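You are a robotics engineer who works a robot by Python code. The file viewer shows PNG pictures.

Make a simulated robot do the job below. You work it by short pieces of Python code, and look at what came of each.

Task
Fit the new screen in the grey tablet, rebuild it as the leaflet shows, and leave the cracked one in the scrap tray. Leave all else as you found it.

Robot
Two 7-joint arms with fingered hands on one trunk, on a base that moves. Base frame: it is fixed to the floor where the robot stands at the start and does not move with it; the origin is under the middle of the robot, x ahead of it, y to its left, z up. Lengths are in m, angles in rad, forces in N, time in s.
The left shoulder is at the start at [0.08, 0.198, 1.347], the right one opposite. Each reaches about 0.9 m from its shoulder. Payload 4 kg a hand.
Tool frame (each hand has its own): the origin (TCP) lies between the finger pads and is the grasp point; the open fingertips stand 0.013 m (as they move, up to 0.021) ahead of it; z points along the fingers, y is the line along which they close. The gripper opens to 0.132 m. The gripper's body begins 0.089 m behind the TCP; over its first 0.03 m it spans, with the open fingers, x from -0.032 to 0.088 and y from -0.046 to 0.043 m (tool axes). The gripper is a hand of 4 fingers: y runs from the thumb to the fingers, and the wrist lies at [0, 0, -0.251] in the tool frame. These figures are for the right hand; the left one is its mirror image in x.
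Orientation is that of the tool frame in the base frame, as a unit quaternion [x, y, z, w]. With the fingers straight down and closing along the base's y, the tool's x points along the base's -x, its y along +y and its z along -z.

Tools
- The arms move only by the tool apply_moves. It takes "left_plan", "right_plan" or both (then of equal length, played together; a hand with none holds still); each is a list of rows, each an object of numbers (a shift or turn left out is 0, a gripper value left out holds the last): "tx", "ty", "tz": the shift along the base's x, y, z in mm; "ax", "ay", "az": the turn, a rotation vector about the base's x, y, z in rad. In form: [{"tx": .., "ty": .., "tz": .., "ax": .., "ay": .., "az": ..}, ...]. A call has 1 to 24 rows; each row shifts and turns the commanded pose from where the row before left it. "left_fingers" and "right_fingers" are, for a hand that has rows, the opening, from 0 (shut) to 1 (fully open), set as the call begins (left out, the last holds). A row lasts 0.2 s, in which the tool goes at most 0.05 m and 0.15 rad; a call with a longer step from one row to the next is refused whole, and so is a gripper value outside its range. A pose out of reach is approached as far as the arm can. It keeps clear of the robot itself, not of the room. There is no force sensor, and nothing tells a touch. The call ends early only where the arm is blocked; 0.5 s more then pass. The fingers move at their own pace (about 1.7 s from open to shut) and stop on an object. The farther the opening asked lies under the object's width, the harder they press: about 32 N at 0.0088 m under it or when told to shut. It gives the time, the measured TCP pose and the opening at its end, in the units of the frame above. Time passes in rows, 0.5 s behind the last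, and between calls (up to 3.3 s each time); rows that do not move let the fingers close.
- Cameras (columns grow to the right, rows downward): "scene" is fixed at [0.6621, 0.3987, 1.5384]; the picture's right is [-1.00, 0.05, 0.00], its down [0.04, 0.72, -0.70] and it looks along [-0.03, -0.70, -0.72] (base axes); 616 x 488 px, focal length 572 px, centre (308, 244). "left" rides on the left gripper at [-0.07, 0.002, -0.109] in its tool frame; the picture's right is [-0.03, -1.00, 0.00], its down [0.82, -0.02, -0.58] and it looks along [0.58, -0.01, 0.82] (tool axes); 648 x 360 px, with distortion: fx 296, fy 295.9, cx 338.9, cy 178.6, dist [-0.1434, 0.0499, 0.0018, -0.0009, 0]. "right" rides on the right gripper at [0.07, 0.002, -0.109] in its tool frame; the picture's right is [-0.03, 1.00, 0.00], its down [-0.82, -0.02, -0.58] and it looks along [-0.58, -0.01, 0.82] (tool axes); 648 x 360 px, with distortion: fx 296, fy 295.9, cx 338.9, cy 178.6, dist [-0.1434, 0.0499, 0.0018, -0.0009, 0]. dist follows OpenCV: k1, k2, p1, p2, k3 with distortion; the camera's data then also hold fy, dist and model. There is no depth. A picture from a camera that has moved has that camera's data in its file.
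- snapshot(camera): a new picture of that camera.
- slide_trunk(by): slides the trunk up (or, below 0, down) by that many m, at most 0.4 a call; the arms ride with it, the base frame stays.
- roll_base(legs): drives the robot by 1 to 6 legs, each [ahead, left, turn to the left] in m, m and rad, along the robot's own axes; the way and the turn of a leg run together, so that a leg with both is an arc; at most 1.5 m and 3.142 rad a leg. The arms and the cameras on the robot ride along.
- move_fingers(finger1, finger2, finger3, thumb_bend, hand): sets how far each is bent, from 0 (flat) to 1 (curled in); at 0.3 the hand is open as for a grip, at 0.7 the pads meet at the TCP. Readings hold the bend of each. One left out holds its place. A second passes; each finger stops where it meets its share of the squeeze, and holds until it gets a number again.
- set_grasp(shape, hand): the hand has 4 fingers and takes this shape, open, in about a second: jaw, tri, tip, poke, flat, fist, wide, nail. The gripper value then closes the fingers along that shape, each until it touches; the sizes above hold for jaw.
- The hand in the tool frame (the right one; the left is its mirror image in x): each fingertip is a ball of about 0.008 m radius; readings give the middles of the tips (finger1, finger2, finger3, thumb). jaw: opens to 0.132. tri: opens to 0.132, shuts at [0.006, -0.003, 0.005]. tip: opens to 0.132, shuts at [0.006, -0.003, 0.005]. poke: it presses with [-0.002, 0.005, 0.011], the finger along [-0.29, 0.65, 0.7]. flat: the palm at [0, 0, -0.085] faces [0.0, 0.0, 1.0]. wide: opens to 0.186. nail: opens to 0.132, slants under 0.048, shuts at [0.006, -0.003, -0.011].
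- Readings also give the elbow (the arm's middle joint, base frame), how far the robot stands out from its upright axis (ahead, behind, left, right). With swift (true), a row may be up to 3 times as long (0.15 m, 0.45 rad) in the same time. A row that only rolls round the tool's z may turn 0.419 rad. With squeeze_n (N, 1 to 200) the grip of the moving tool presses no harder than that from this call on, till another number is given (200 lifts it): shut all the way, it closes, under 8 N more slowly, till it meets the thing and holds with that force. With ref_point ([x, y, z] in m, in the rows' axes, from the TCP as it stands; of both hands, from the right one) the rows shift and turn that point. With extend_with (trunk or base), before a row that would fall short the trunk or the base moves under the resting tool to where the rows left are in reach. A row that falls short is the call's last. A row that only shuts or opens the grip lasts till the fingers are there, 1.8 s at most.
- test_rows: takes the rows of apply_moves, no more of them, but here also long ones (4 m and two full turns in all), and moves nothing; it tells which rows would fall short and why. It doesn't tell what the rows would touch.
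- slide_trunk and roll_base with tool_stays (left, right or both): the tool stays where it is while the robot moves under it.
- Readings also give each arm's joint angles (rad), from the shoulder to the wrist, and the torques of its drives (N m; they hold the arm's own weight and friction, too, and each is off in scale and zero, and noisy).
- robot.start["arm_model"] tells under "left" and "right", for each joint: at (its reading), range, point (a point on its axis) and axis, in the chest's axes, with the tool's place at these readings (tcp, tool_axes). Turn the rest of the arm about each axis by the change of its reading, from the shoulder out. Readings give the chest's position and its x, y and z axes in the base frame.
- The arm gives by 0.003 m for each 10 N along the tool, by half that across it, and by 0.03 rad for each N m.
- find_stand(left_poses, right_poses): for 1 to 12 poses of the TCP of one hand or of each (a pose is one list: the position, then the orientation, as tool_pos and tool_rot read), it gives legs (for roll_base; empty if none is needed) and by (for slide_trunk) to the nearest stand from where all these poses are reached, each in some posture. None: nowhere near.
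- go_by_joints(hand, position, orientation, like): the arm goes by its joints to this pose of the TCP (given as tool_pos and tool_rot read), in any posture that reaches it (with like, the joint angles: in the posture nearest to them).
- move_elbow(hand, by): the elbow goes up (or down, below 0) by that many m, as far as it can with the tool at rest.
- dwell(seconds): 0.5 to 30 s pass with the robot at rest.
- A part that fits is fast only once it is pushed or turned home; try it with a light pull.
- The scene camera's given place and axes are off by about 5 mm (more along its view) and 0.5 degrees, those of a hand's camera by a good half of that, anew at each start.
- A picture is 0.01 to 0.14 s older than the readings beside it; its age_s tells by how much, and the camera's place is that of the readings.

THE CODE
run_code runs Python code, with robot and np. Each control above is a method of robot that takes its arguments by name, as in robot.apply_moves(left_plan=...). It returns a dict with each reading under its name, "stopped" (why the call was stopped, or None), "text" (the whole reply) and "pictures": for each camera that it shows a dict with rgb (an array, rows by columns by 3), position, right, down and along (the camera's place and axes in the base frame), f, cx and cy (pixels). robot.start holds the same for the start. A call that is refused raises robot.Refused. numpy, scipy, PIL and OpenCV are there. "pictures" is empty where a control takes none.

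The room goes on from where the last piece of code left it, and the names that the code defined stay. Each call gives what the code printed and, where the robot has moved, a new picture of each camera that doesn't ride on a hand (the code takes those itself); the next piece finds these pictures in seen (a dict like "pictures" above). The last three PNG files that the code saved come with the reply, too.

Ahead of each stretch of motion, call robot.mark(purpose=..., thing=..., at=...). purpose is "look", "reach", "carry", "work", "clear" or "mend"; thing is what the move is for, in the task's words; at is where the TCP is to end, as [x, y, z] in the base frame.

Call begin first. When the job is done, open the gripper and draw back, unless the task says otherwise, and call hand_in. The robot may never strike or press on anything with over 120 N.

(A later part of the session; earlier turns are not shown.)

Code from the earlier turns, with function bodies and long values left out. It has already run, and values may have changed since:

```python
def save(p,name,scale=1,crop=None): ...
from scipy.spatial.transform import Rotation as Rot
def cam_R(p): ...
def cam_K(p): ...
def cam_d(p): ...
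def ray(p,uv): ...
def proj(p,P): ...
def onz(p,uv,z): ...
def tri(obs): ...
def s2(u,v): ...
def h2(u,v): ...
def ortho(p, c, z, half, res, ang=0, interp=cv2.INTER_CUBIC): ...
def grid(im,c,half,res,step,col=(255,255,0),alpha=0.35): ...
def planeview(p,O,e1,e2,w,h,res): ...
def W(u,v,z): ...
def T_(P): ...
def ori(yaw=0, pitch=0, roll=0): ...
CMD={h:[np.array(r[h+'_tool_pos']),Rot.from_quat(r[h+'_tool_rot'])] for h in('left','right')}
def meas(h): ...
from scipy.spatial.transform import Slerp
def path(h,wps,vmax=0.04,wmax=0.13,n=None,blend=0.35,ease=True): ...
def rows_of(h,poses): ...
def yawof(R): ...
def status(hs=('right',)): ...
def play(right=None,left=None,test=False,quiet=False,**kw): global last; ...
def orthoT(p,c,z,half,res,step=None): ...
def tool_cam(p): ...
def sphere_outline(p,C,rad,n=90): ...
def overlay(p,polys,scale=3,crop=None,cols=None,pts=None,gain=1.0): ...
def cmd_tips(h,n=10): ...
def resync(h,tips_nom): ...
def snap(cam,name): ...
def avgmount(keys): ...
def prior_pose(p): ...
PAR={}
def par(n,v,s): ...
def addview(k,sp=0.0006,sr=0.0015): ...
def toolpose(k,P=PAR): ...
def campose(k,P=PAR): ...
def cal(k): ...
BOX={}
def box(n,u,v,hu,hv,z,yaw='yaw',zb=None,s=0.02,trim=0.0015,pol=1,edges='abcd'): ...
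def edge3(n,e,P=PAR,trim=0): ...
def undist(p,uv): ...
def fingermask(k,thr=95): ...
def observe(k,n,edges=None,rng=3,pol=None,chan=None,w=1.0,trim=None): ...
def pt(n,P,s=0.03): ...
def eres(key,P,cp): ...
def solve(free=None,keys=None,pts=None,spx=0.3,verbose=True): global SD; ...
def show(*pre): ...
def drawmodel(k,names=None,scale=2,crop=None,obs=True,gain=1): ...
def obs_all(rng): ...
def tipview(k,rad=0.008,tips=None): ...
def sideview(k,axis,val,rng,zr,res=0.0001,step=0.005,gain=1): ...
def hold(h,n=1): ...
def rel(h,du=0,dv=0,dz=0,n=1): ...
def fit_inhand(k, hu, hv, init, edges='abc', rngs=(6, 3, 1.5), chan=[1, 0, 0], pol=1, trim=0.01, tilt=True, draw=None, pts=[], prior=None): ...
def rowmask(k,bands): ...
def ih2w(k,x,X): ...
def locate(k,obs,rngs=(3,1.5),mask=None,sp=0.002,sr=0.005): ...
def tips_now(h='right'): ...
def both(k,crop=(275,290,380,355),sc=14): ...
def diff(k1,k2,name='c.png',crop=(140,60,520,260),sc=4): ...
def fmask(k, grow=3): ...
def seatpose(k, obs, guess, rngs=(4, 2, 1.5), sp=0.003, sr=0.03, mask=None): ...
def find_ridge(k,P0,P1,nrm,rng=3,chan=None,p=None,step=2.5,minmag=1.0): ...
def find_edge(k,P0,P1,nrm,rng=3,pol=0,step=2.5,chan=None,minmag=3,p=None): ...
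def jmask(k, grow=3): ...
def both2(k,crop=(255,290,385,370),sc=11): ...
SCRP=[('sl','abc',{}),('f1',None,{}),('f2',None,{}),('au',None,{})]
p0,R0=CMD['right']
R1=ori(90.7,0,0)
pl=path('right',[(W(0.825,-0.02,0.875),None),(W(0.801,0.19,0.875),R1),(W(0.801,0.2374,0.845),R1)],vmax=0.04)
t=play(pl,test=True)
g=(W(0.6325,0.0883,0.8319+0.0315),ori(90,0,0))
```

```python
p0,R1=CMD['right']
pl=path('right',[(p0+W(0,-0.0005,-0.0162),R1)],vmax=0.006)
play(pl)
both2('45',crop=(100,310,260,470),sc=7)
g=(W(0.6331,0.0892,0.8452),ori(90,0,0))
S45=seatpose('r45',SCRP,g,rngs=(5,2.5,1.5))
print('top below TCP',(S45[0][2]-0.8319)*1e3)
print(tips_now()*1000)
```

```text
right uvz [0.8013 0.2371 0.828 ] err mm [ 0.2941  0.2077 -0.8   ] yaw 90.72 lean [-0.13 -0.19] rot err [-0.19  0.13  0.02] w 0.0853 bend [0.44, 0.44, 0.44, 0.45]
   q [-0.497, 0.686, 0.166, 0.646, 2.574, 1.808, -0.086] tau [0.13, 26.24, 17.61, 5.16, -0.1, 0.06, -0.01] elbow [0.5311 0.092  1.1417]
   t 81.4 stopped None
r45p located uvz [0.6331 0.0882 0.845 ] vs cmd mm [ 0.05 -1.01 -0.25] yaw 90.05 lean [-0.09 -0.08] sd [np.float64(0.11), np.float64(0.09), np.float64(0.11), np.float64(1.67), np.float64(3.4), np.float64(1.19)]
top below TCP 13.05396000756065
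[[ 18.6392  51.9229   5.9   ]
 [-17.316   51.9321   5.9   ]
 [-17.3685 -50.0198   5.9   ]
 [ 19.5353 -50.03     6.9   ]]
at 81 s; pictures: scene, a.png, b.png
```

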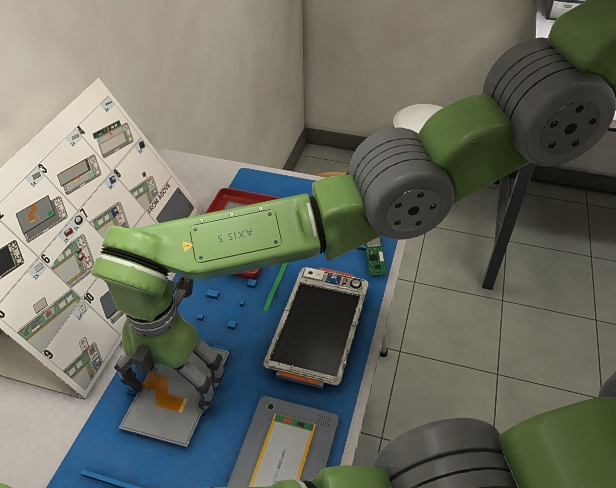

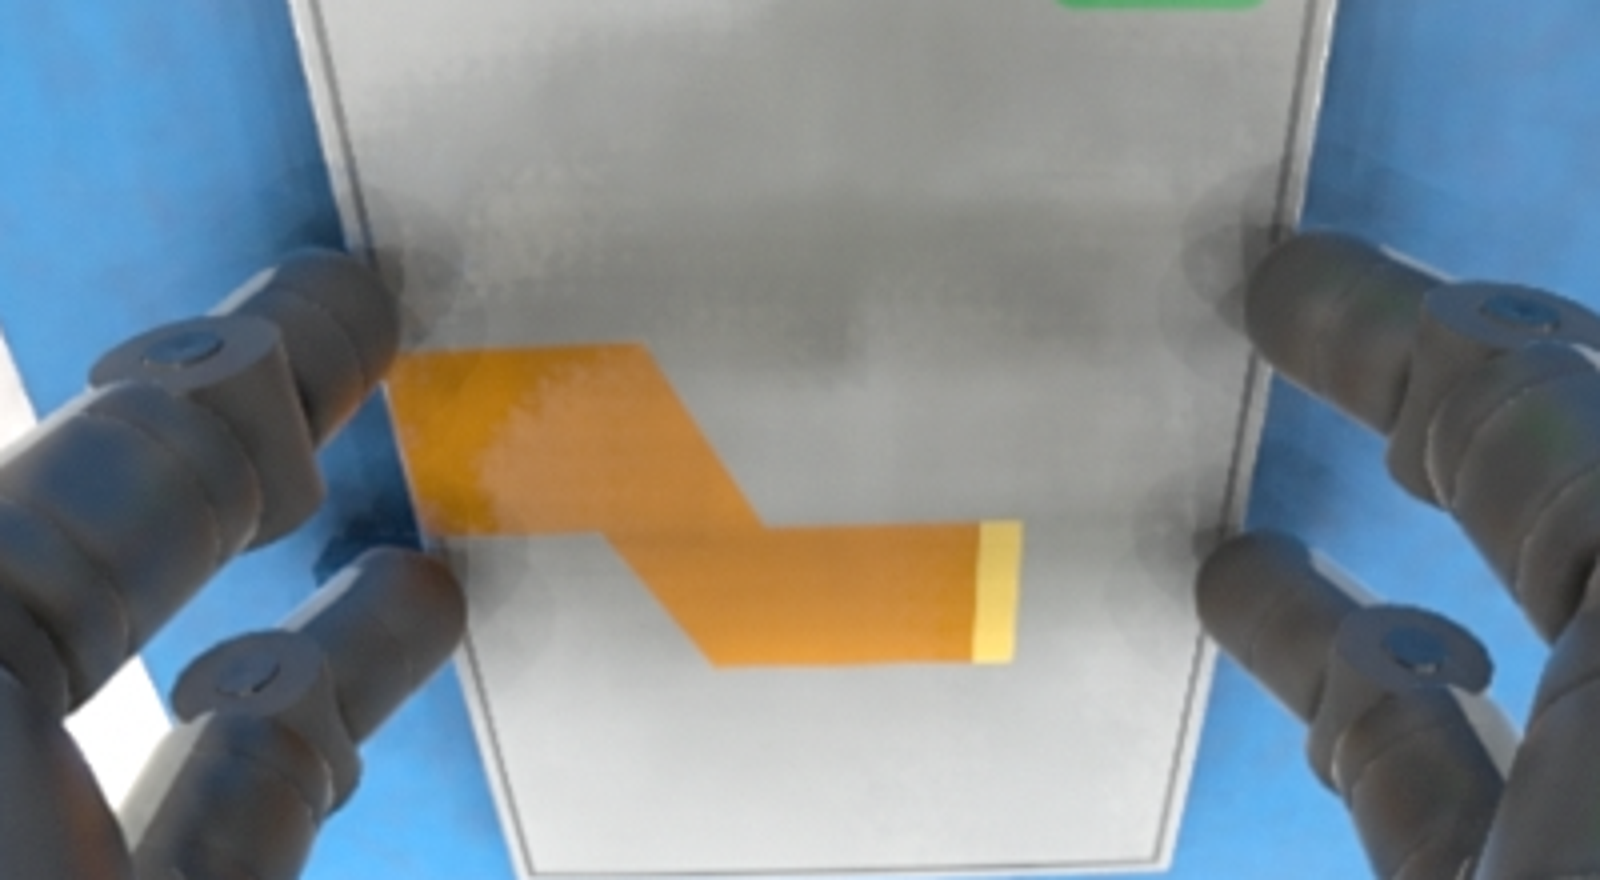

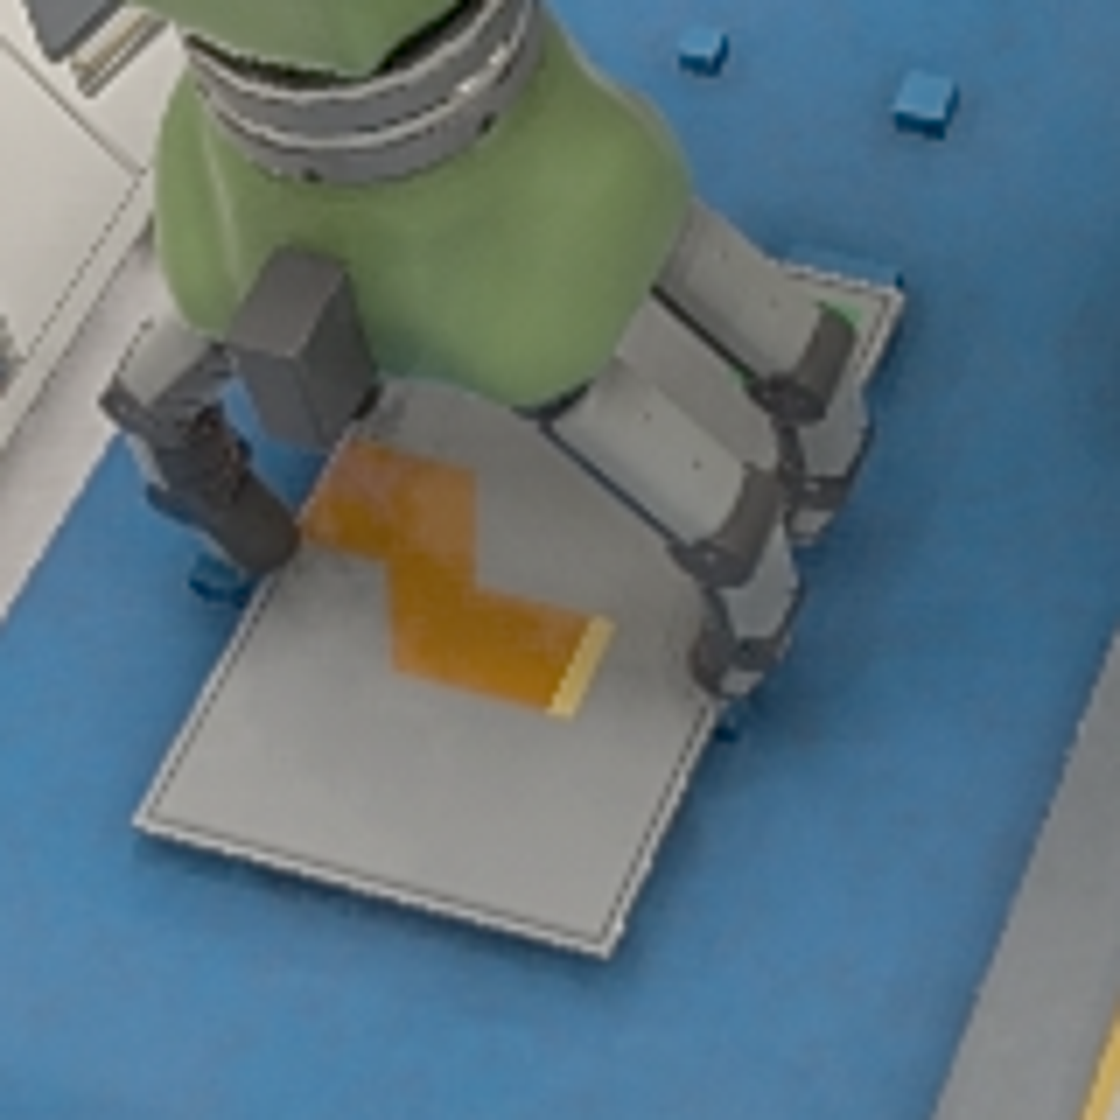

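```python
last=robot.move_fingers(finger1=0.55,finger2=0.55,finger3=0.55,thumb_bend=0.55,hand='right')
status()
both2('46',crop=(100,310,260,470),sc=7)
S46=seatpose('r46',SCRP,S45,rngs=(5,2.5,1.5))
print('top below TCP',(S46[0][2]-0.8319)*1e3)
print(tips_now()*1000)
```

```text
right uvz [0.8013 0.2372 0.8284] err mm [ 0.2612  0.3021 -0.4   ] yaw 90.81 lean [-0.13 -0.19] rot err [-0.19  0.13  0.11] w 0.0511 bend [0.55, 0.56, 0.56, 0.55]
   q [-0.497, 0.686, 0.166, 0.646, 2.574, 1.81, -0.086] tau [-0.02, 25.74, 16.68, 5.41, -0.11, -0.11, 0.04] elbow [0.5311 0.092  1.1417]
   t 82.7 stopped None
r46p located uvz [0.6341 0.0888 0.8477] vs cmd mm [0.94 0.56 2.75] yaw 89.42 lean [-1.58 -0.97] sd [np.float64(0.18), np.float64(0.16), np.float64(0.17), np.float64(2.47), np.float64(4.87), np.float64(2.78)]
top below TCP 15.802878093197691
[[ 18.7135  33.8662   5.9   ]
 [-17.3703  31.9149   5.9   ]
 [-17.3458 -30.0974   5.9   ]
 [ 19.5241 -32.0999   6.9   ]]
at 83 s; pictures: scene, a.png, b.png
```

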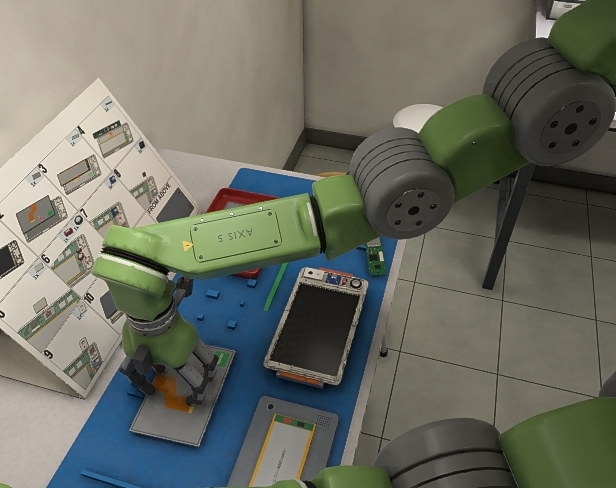

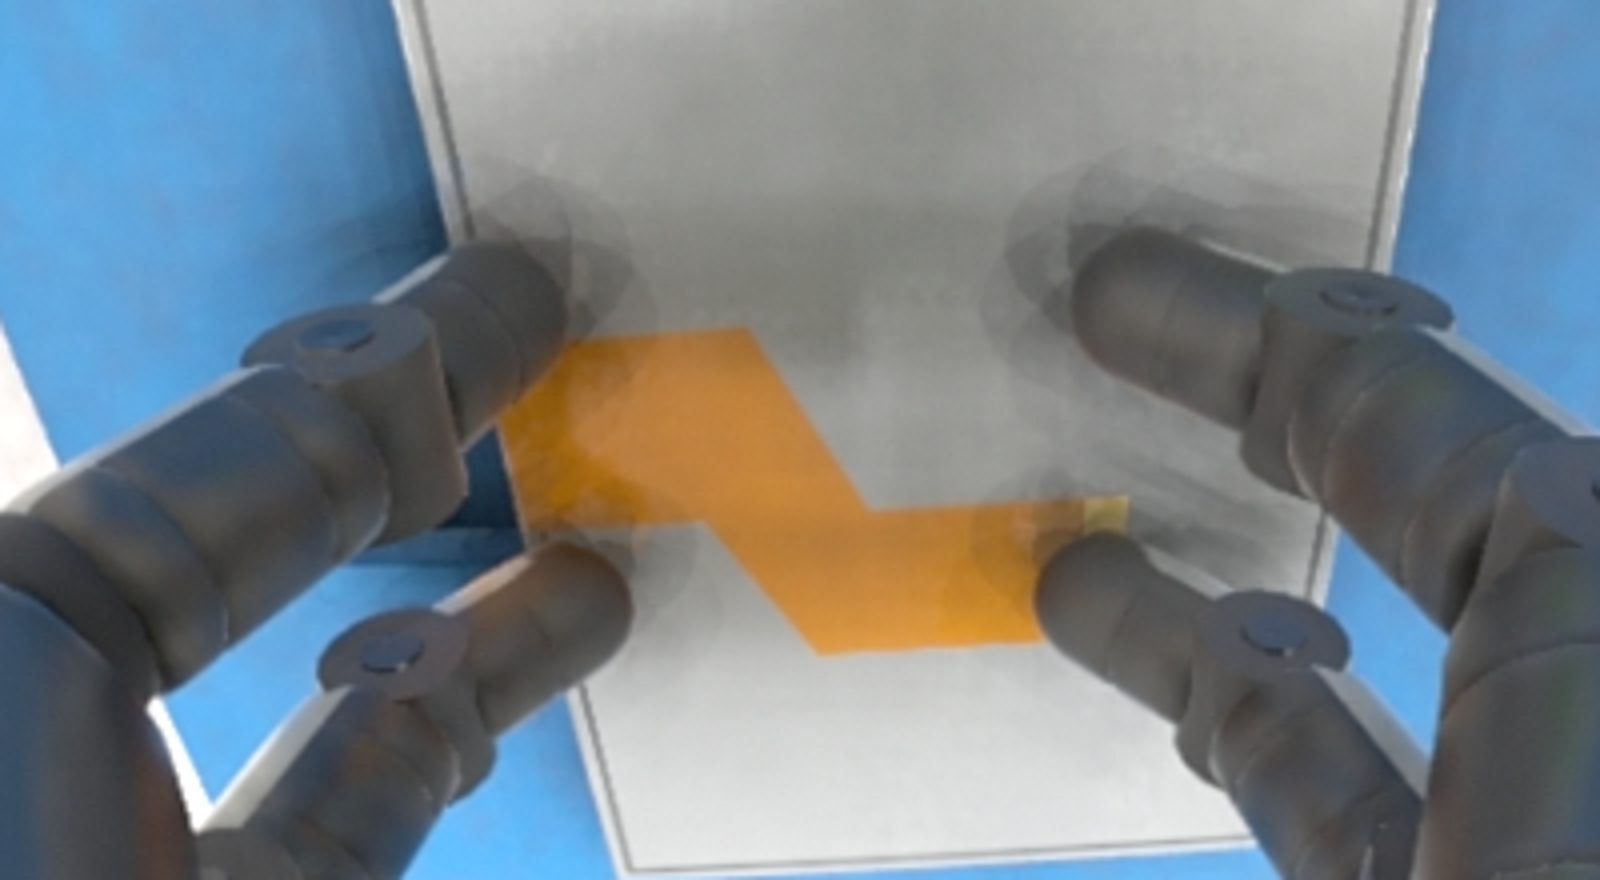

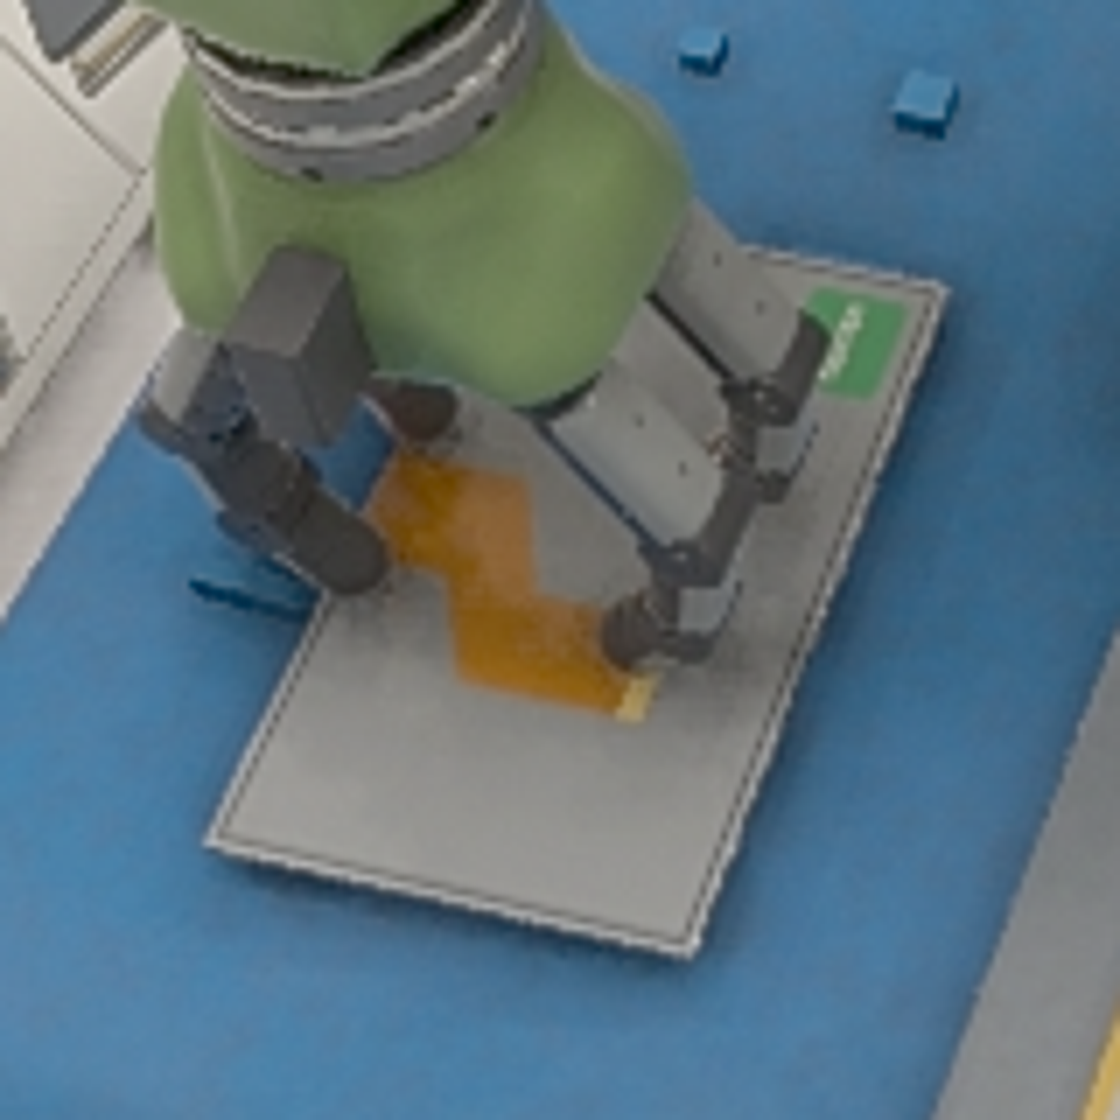

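```python
g=(W(0.6331+0.0125,0.0882+0.001,0.845),ori(87.8,0,0))
S46=seatpose('r46',SCRP,g,rngs=(8,4,2.5,1.5),sp=0.006,sr=0.05)
print('top below TCP',(S46[0][2]-0.8319)*1e3)
save(drawmodel('r46p',['sl','f1','f2','au'],scale=3,crop=(130,0,530,300)),'a.png')
print({k:round(float(v),5) for k,v in PAR.items() if k.split('_')[0] in('cA','cB','bA','bB','pA','k7','k6','k8')})
p=cal('s46');save(overlay(p,[],9,(110,330,250,460),gain=1.8),'b.png')
p=cal('s43');save(overlay(p,[],9,(110,330,250,460),gain=1.8),'c.png')
```

```text
r46p located uvz [0.6454 0.0898 0.8454] vs cmd mm [-0.24  0.59  0.42] yaw 87.65 lean [-0.09  0.  ] sd [np.float64(0.15), np.float64(0.1), np.float64(0.14), np.float64(2.11), np.float64(4.11), np.float64(1.79)]
top below TCP 13.51621742804654
{'cA_u': 0.62184, 'cA_v': 0.27449, 'cA_hu': 0.03784, 'cA_hv': 0.0028, 'cB_u': 0.6219, 'cB_v': 0.36848, 'cB_hu': 0.03801, 'cB_hv': 0.00288, 'bA_u': 0.59814, 'bA_v': -0.11921, 'bA_hu': 0.01974, 'bA_hv': 0.00286, 'bB_u': 0.59795, 'bB_v': -0.21807, 'bB_hu': 0.01976, 'bB_hv': 0.0029, 'pA_u': 0.68281, 'pA_v': -0.11671, 'pA_hu': 0.01077, 'pA_hv': 0.00273, 'k6_u': 0.76758, 'k6_v': 0.10624, 'k6_hu': 0.00584, 'k6_hv': 0.0059, 'k8_u': 0.82262, 'k8_v': 0.10631, 'k8_hu': 0.00439, 'k8_hv': 0.00404, 'k7_u': 0.7685, 'k7_v': 0.153, 'k7_hu': 0.013, 'k7_hv': 0.004}
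at 83 s; pictures: a.png, b.png, c.png
```

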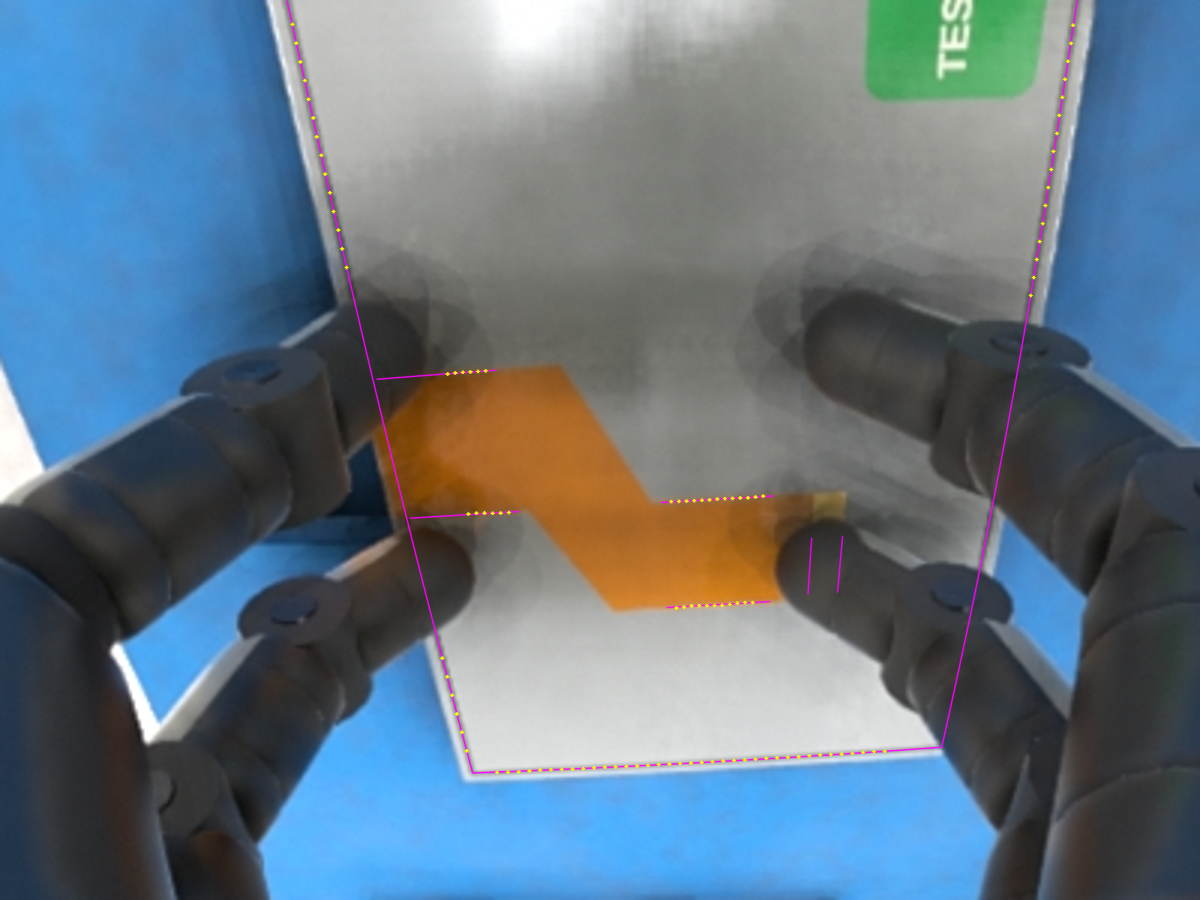

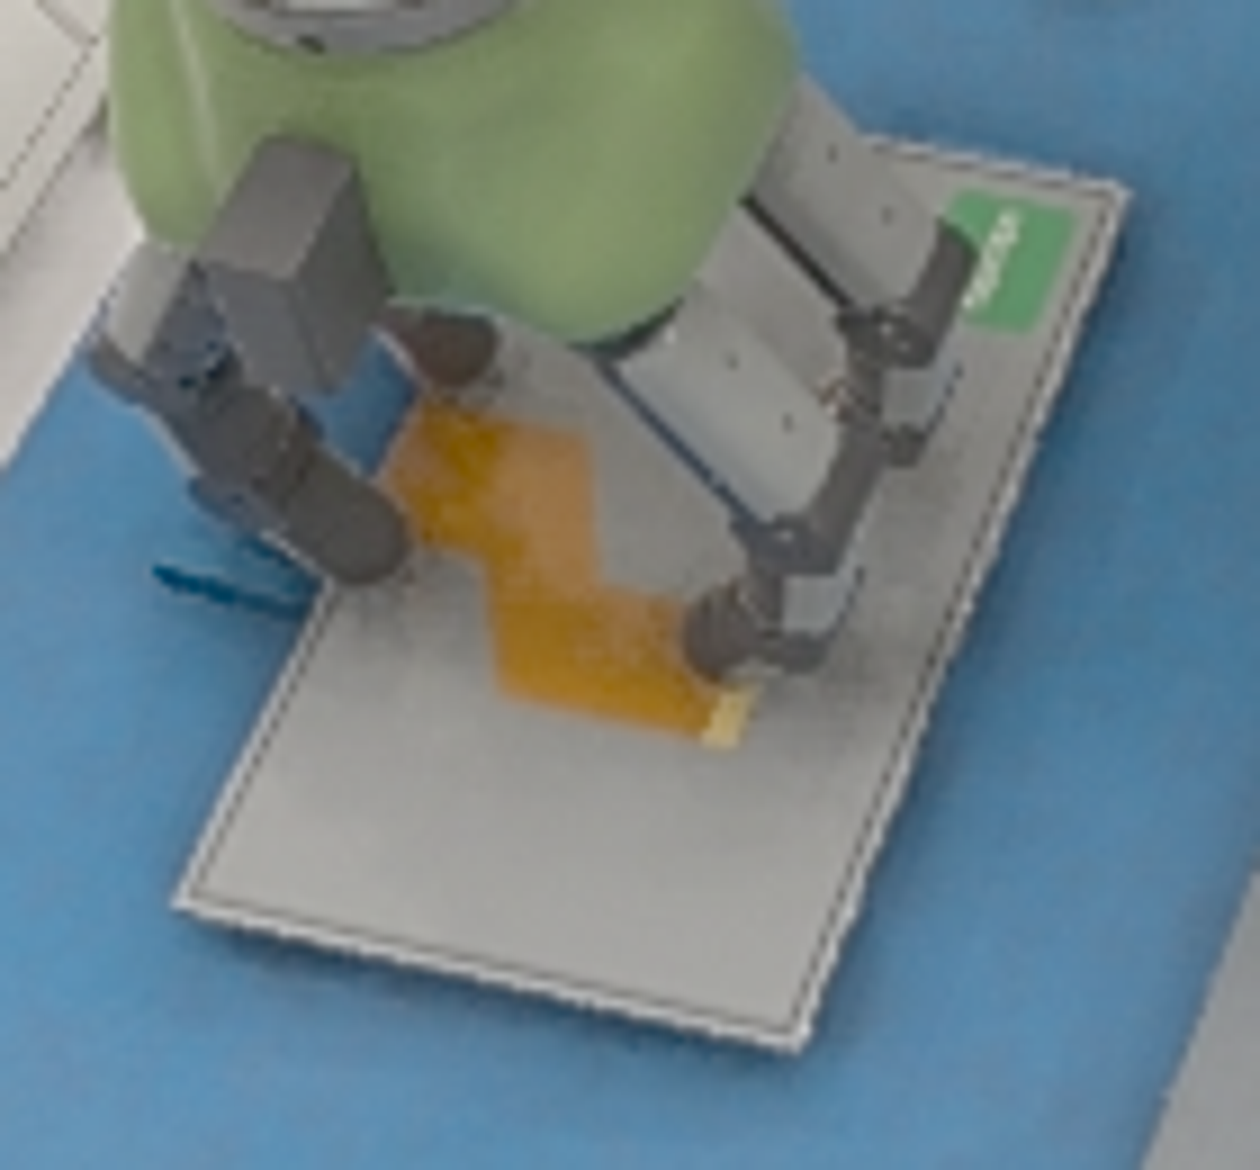

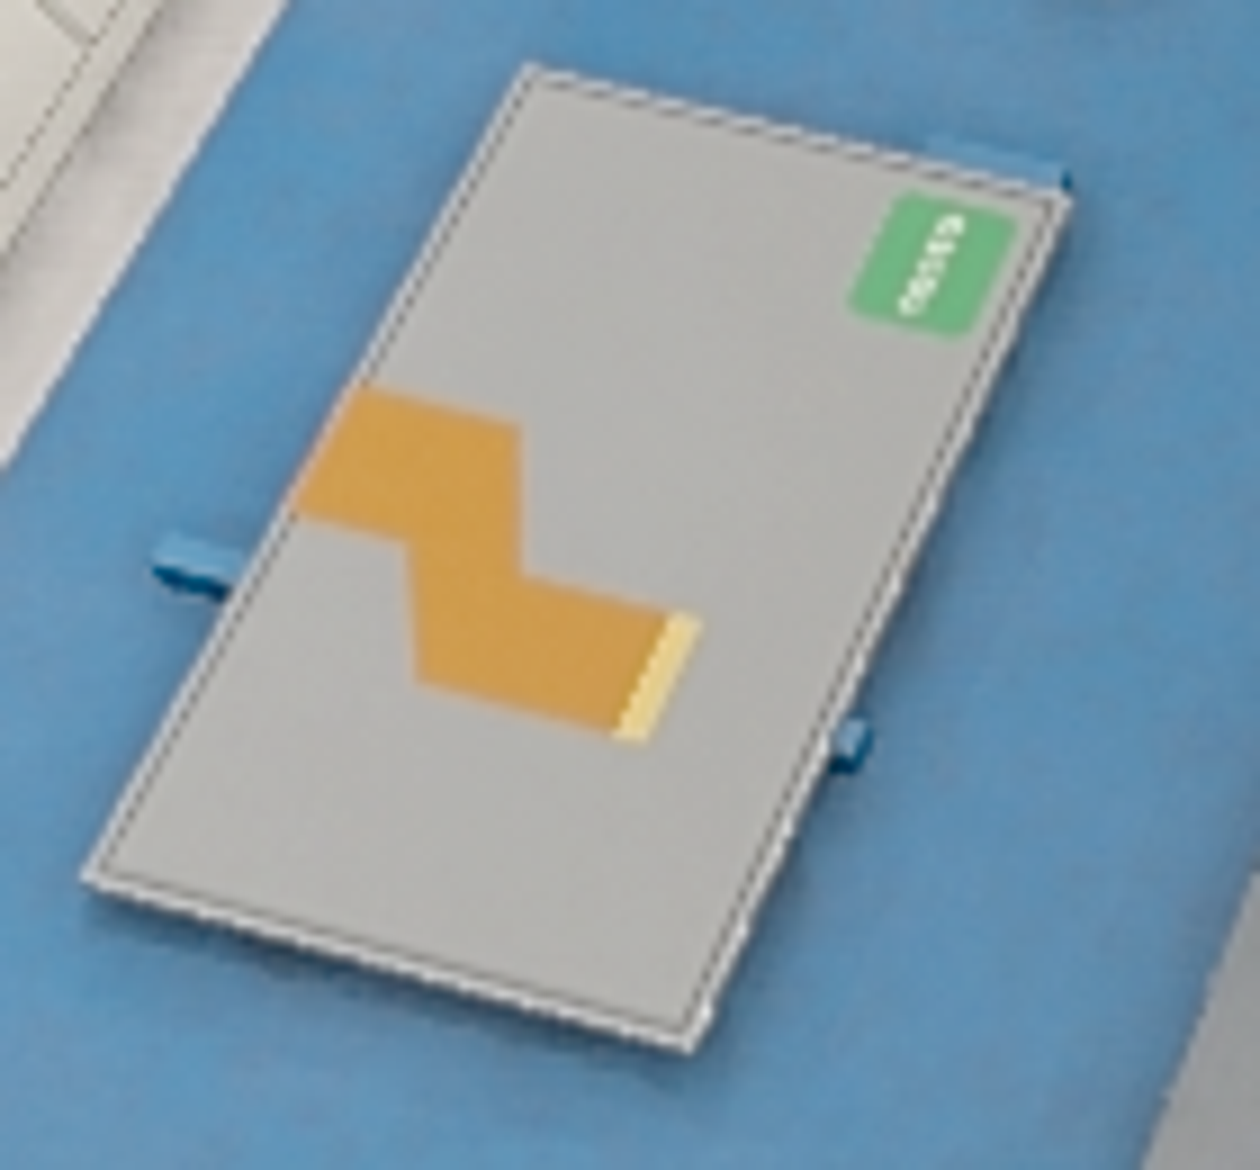

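```python
def relmove(S,D,h='right'):
    # S: the hand's pose in the part's seat frame now; D: wanted. gives the new command
    p,R=CMD[h]; Rw=R*S[1].inv()
    return p+Rw.apply(D[0]-S[0]), Rw*D[1]
D=(W(0.6333,0.0883,0.8319+0.0117),ori(90))
p1,R1=relmove(S46,D)
print(T_(p1),yawof(R1))
R1=ori(yawof(R1),0,0)
p0,R0=CMD['right']
p1[2]=p0[2]-0.00135   # free height was 13.05 at this command
robot.mark(purpose='mend',thing='new screen',at=list(p1))
up=np.array([0,0,0.005])
pl=[(p0+up,R0)]+[(p0+up+(np.r_[(p1-p0)[:2],0])*s,Slerp([0,1],Rot.concatenate([R0,R1]))(s)) for s in (0.3,0.7,1.0)]+[(p1+[0,0,0.003],R1),(p1,R1)]
play(pl,right_fingers=0.675)
both2('47',crop=(100,310,260,470),sc=7)
S47=seatpose('r47',SCRP,D,rngs=(5,2.5,1.5))
print('top below TCP',(S47[0][2]-0.8319)*1e3)
print(tips_now()*1000)
```

```text
[0.789  0.2348 0.827 ] 93.04978426273738
right uvz [0.7886 0.2335 0.8261] err mm [-0.471  -1.2463 -1.35  ] yaw 93.10 lean [-0.22 -0.13] rot err [-0.13  0.22  0.05] w 0.0896 bend [0.43, 0.43, 0.43, 0.43]
   q [-0.504, 0.604, 0.22, 0.709, 2.55, 1.861, -0.141] tau [0.03, 24.79, 17.19, 5.44, -0.16, 0.12, -0.01] elbow [0.5208 0.0868 1.1253]
   t 84.4 stopped None
r47p located uvz [0.6337 0.0883 0.8443] vs cmd mm [0.4  0.   0.69] yaw 89.90 lean [-0.1  -0.07] sd [np.float64(0.1), np.float64(0.09), np.float64(0.11), np.float64(1.65), np.float64(3.38), np.float64(1.19)]
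top below TCP 12.389186691685317
[[ 18.4948  53.0019   5.85  ]
 [-17.5313  54.0647   5.85  ]
 [-17.5396 -52.0195   5.85  ]
 [ 19.6065 -51.0122   6.85  ]]
at 84 s; pictures: scene, a.png, b.png
```

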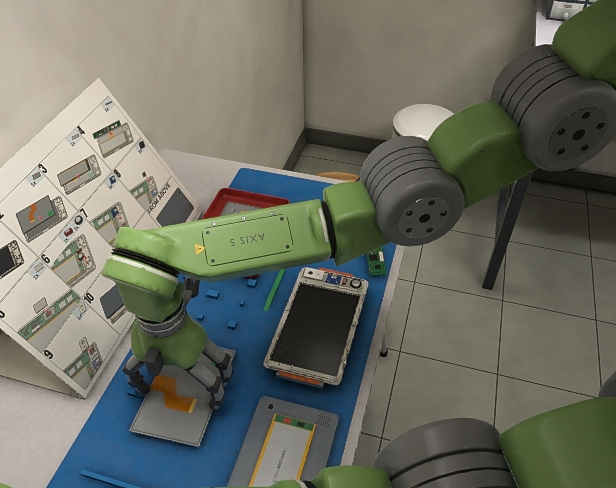

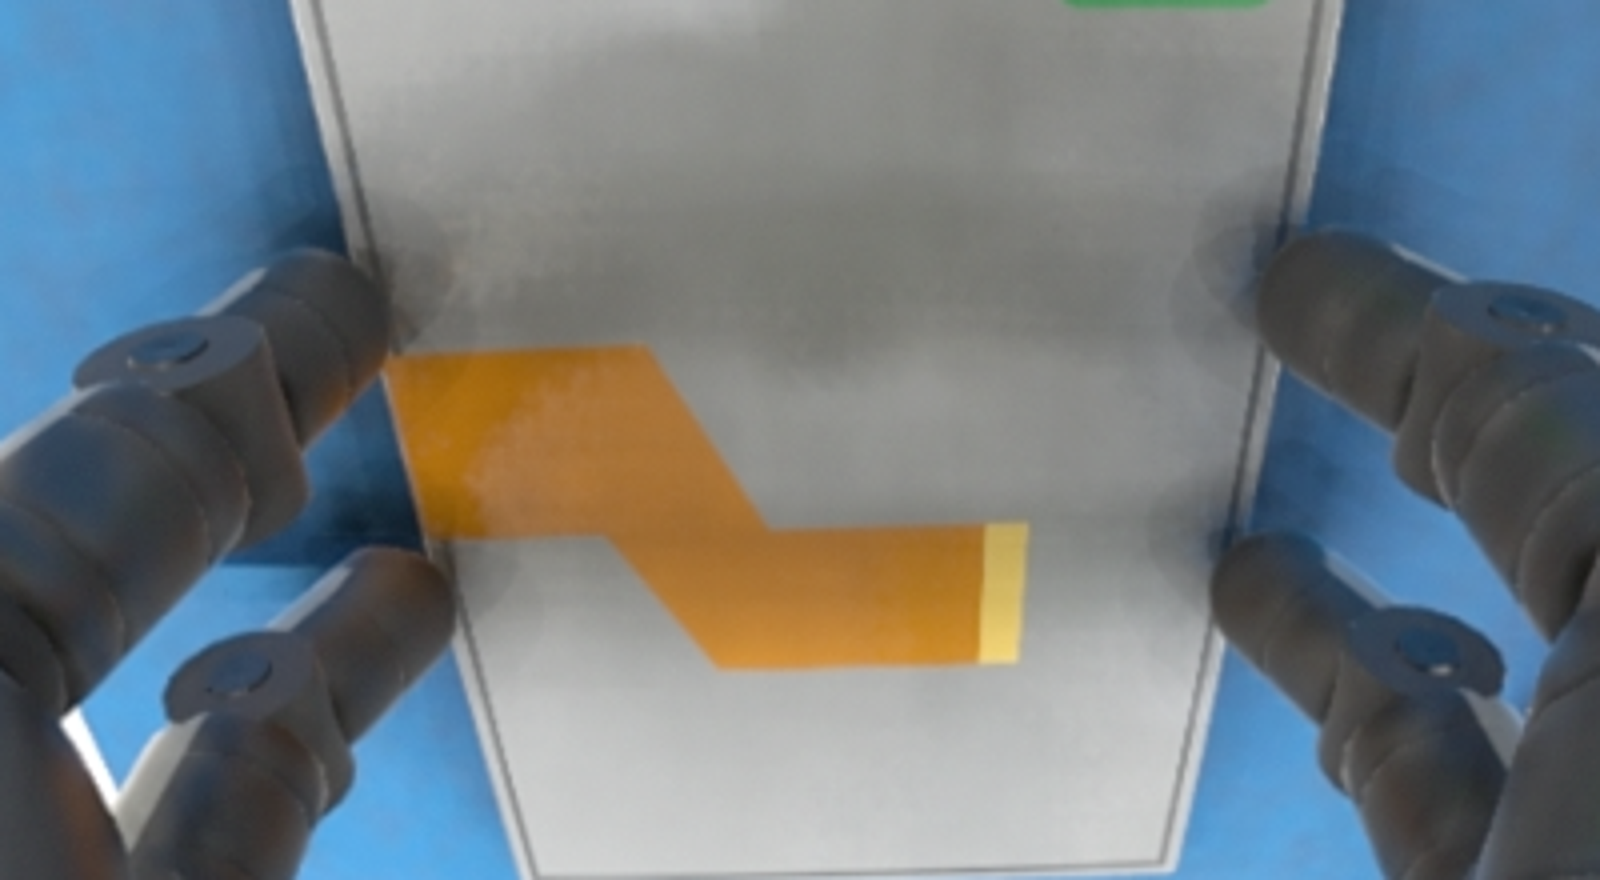

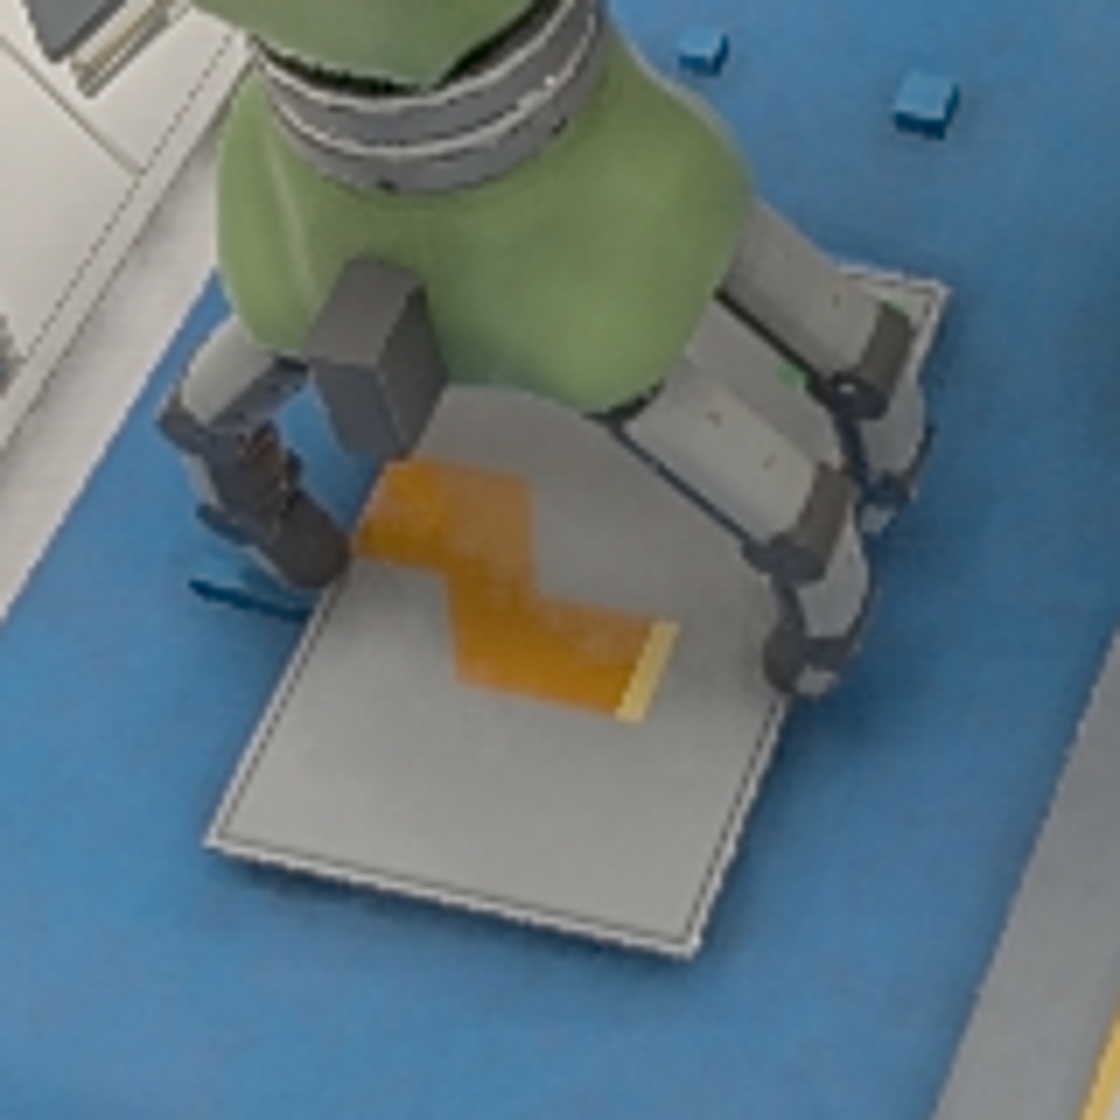

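```python
play(rel('right',0,0,-0.0011,1))
both2('48',crop=(100,310,260,470),sc=7)
S48=seatpose('r48',SCRP,D,rngs=(5,2.5,1.5))
print('top below TCP',(S48[0][2]-0.8319)*1e3)
print(tips_now()*1000)
```

```text
right uvz [0.7894 0.2331 0.8268] err mm [ 0.3259 -1.7101  0.45  ] yaw 93.10 lean [-0.22 -0.13] rot err [-0.13  0.22  0.05] w 0.0896 bend [0.43, 0.43, 0.43, 0.43]
   q [-0.503, 0.606, 0.218, 0.707, 2.552, 1.857, -0.141] tau [0.62, 24.82, 16.48, 4.71, -0.1, 0.01, -0.02] elbow [0.5233 0.0875 1.1283]
   t 84.9 stopped None
r48p located uvz [0.6338 0.0877 0.8436] vs cmd mm [ 0.47 -0.61 -0.01] yaw 89.91 lean [-0.07 -0.04] sd [np.float64(0.1), np.float64(0.09), np.float64(0.11), np.float64(1.64), np.float64(3.32), np.float64(1.18)]
top below TCP 11.690625084131545
[[ 18.5809  54.018    5.75  ]
 [-17.5313  54.0647   5.75  ]
 [-17.5396 -52.0195   5.75  ]
 [ 19.6065 -51.0122   6.75  ]]
at 85 s; pictures: scene, a.png, b.png
```

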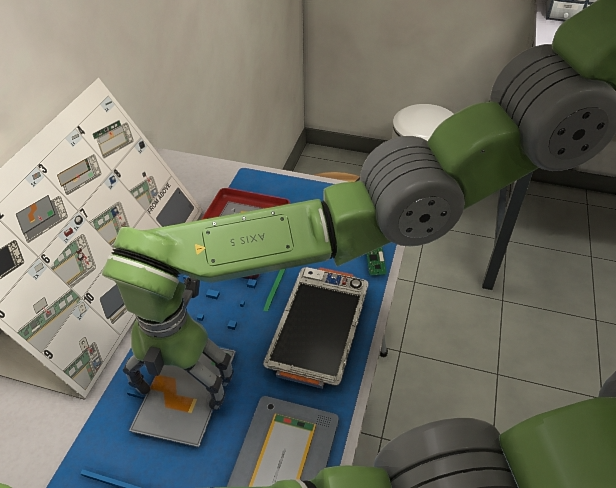

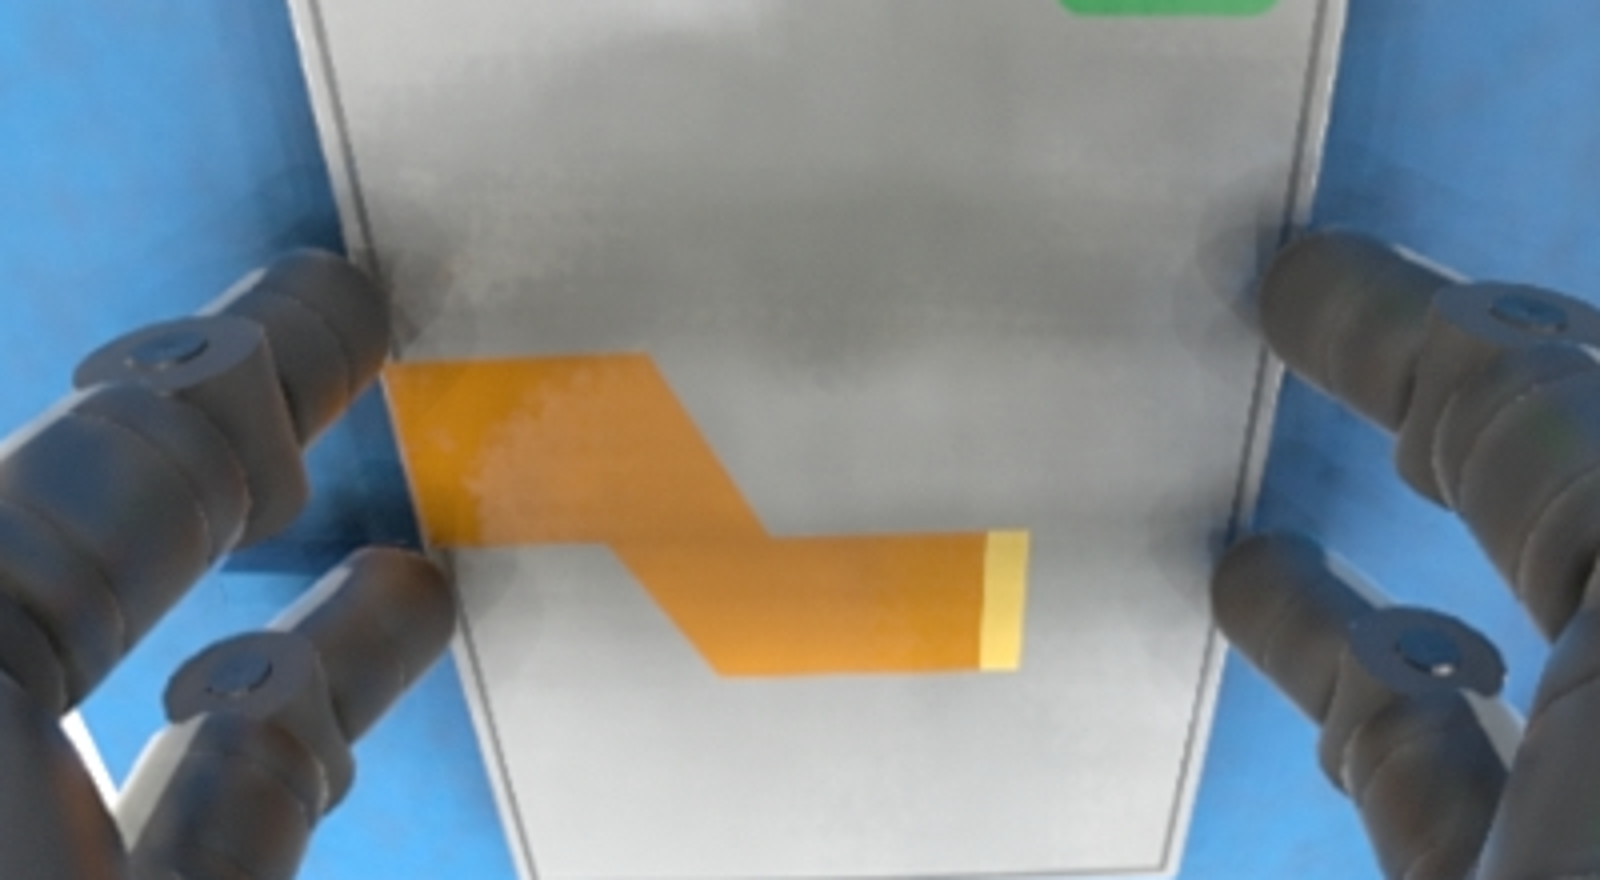

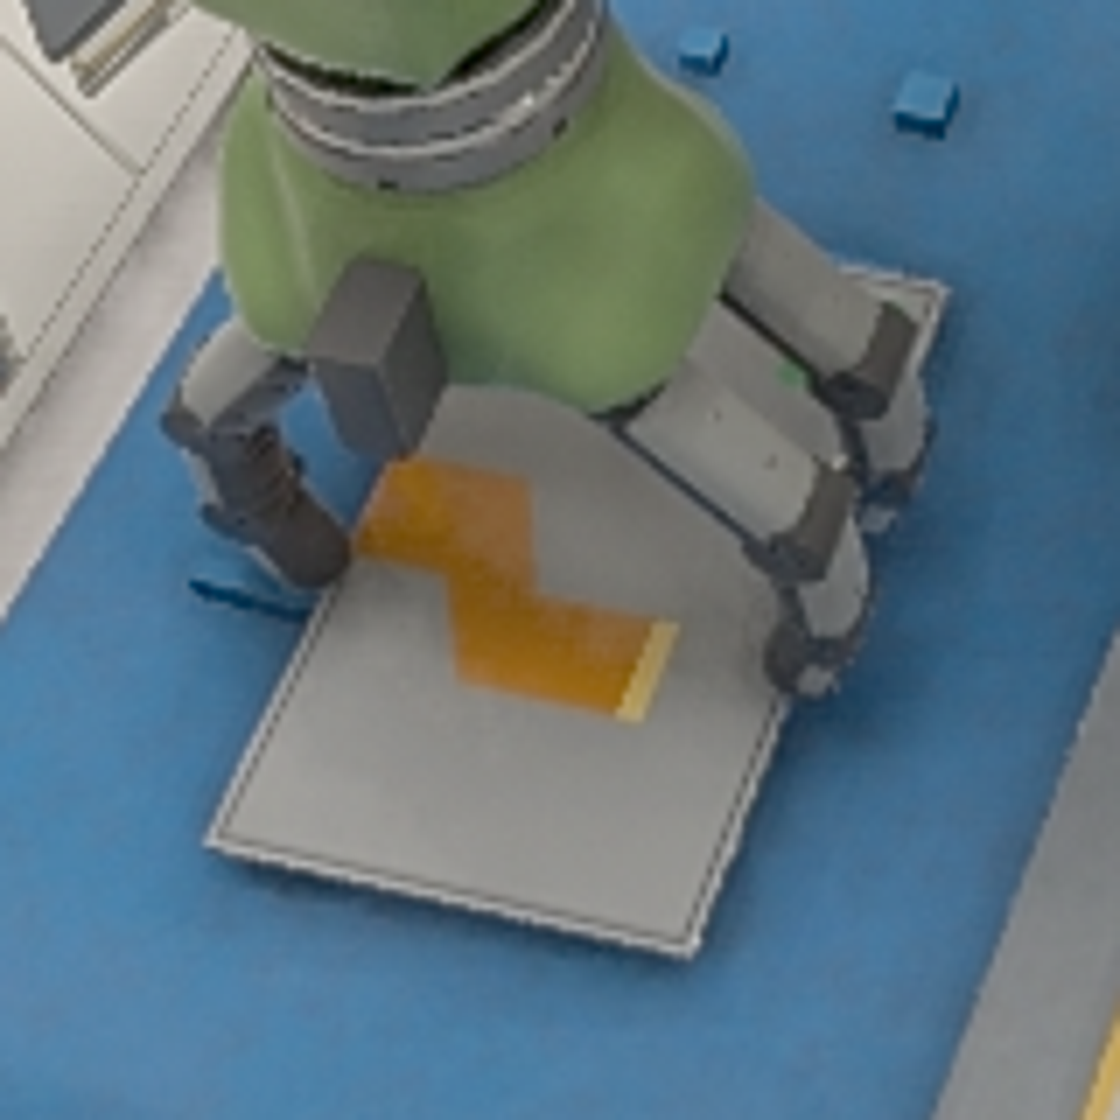

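```python
last=robot.move_fingers(finger1=0.55,finger2=0.55,finger3=0.55,thumb_bend=0.55,hand='right')
status()
both2('49',crop=(100,310,260,470),sc=7)
S49=seatpose('r49',SCRP,S48,rngs=(6,3,1.5))
print('top below TCP',(S49[0][2]-0.8319)*1e3)
print(tips_now()*1000)
```

```text
right uvz [0.7887 0.2344 0.8258] err mm [-0.3563 -0.3593 -0.55  ] yaw 93.10 lean [ 0.1  -0.06] rot err [-0.06 -0.1   0.05] w 0.0782 bend [0.42, 0.42, 0.49, 0.53]
   q [-0.504, 0.602, 0.222, 0.712, 2.55, 1.855, -0.14] tau [-0.96, 22.03, 14.09, 3.92, 0.33, 0.69, 0.02] elbow [0.5191 0.0857 1.1249]
   t 85.9 stopped None
r49p located uvz [0.6342 0.0885 0.8426] vs cmd mm [ 0.48  0.84 -1.02] yaw 90.34 lean [0.01 0.4 ] sd [np.float64(0.15), np.float64(0.14), np.float64(0.13), np.float64(2.03), np.float64(4.78), np.float64(2.89)]
top below TCP 10.67233731887729
[[ 18.6391  54.9382   6.75  ]
 [-17.4831  56.0288   5.75  ]
 [-17.4728 -41.0033   6.75  ]
 [ 18.4577 -38.0824   7.75  ]]
at 86 s; pictures: scene, a.png, b.png
```

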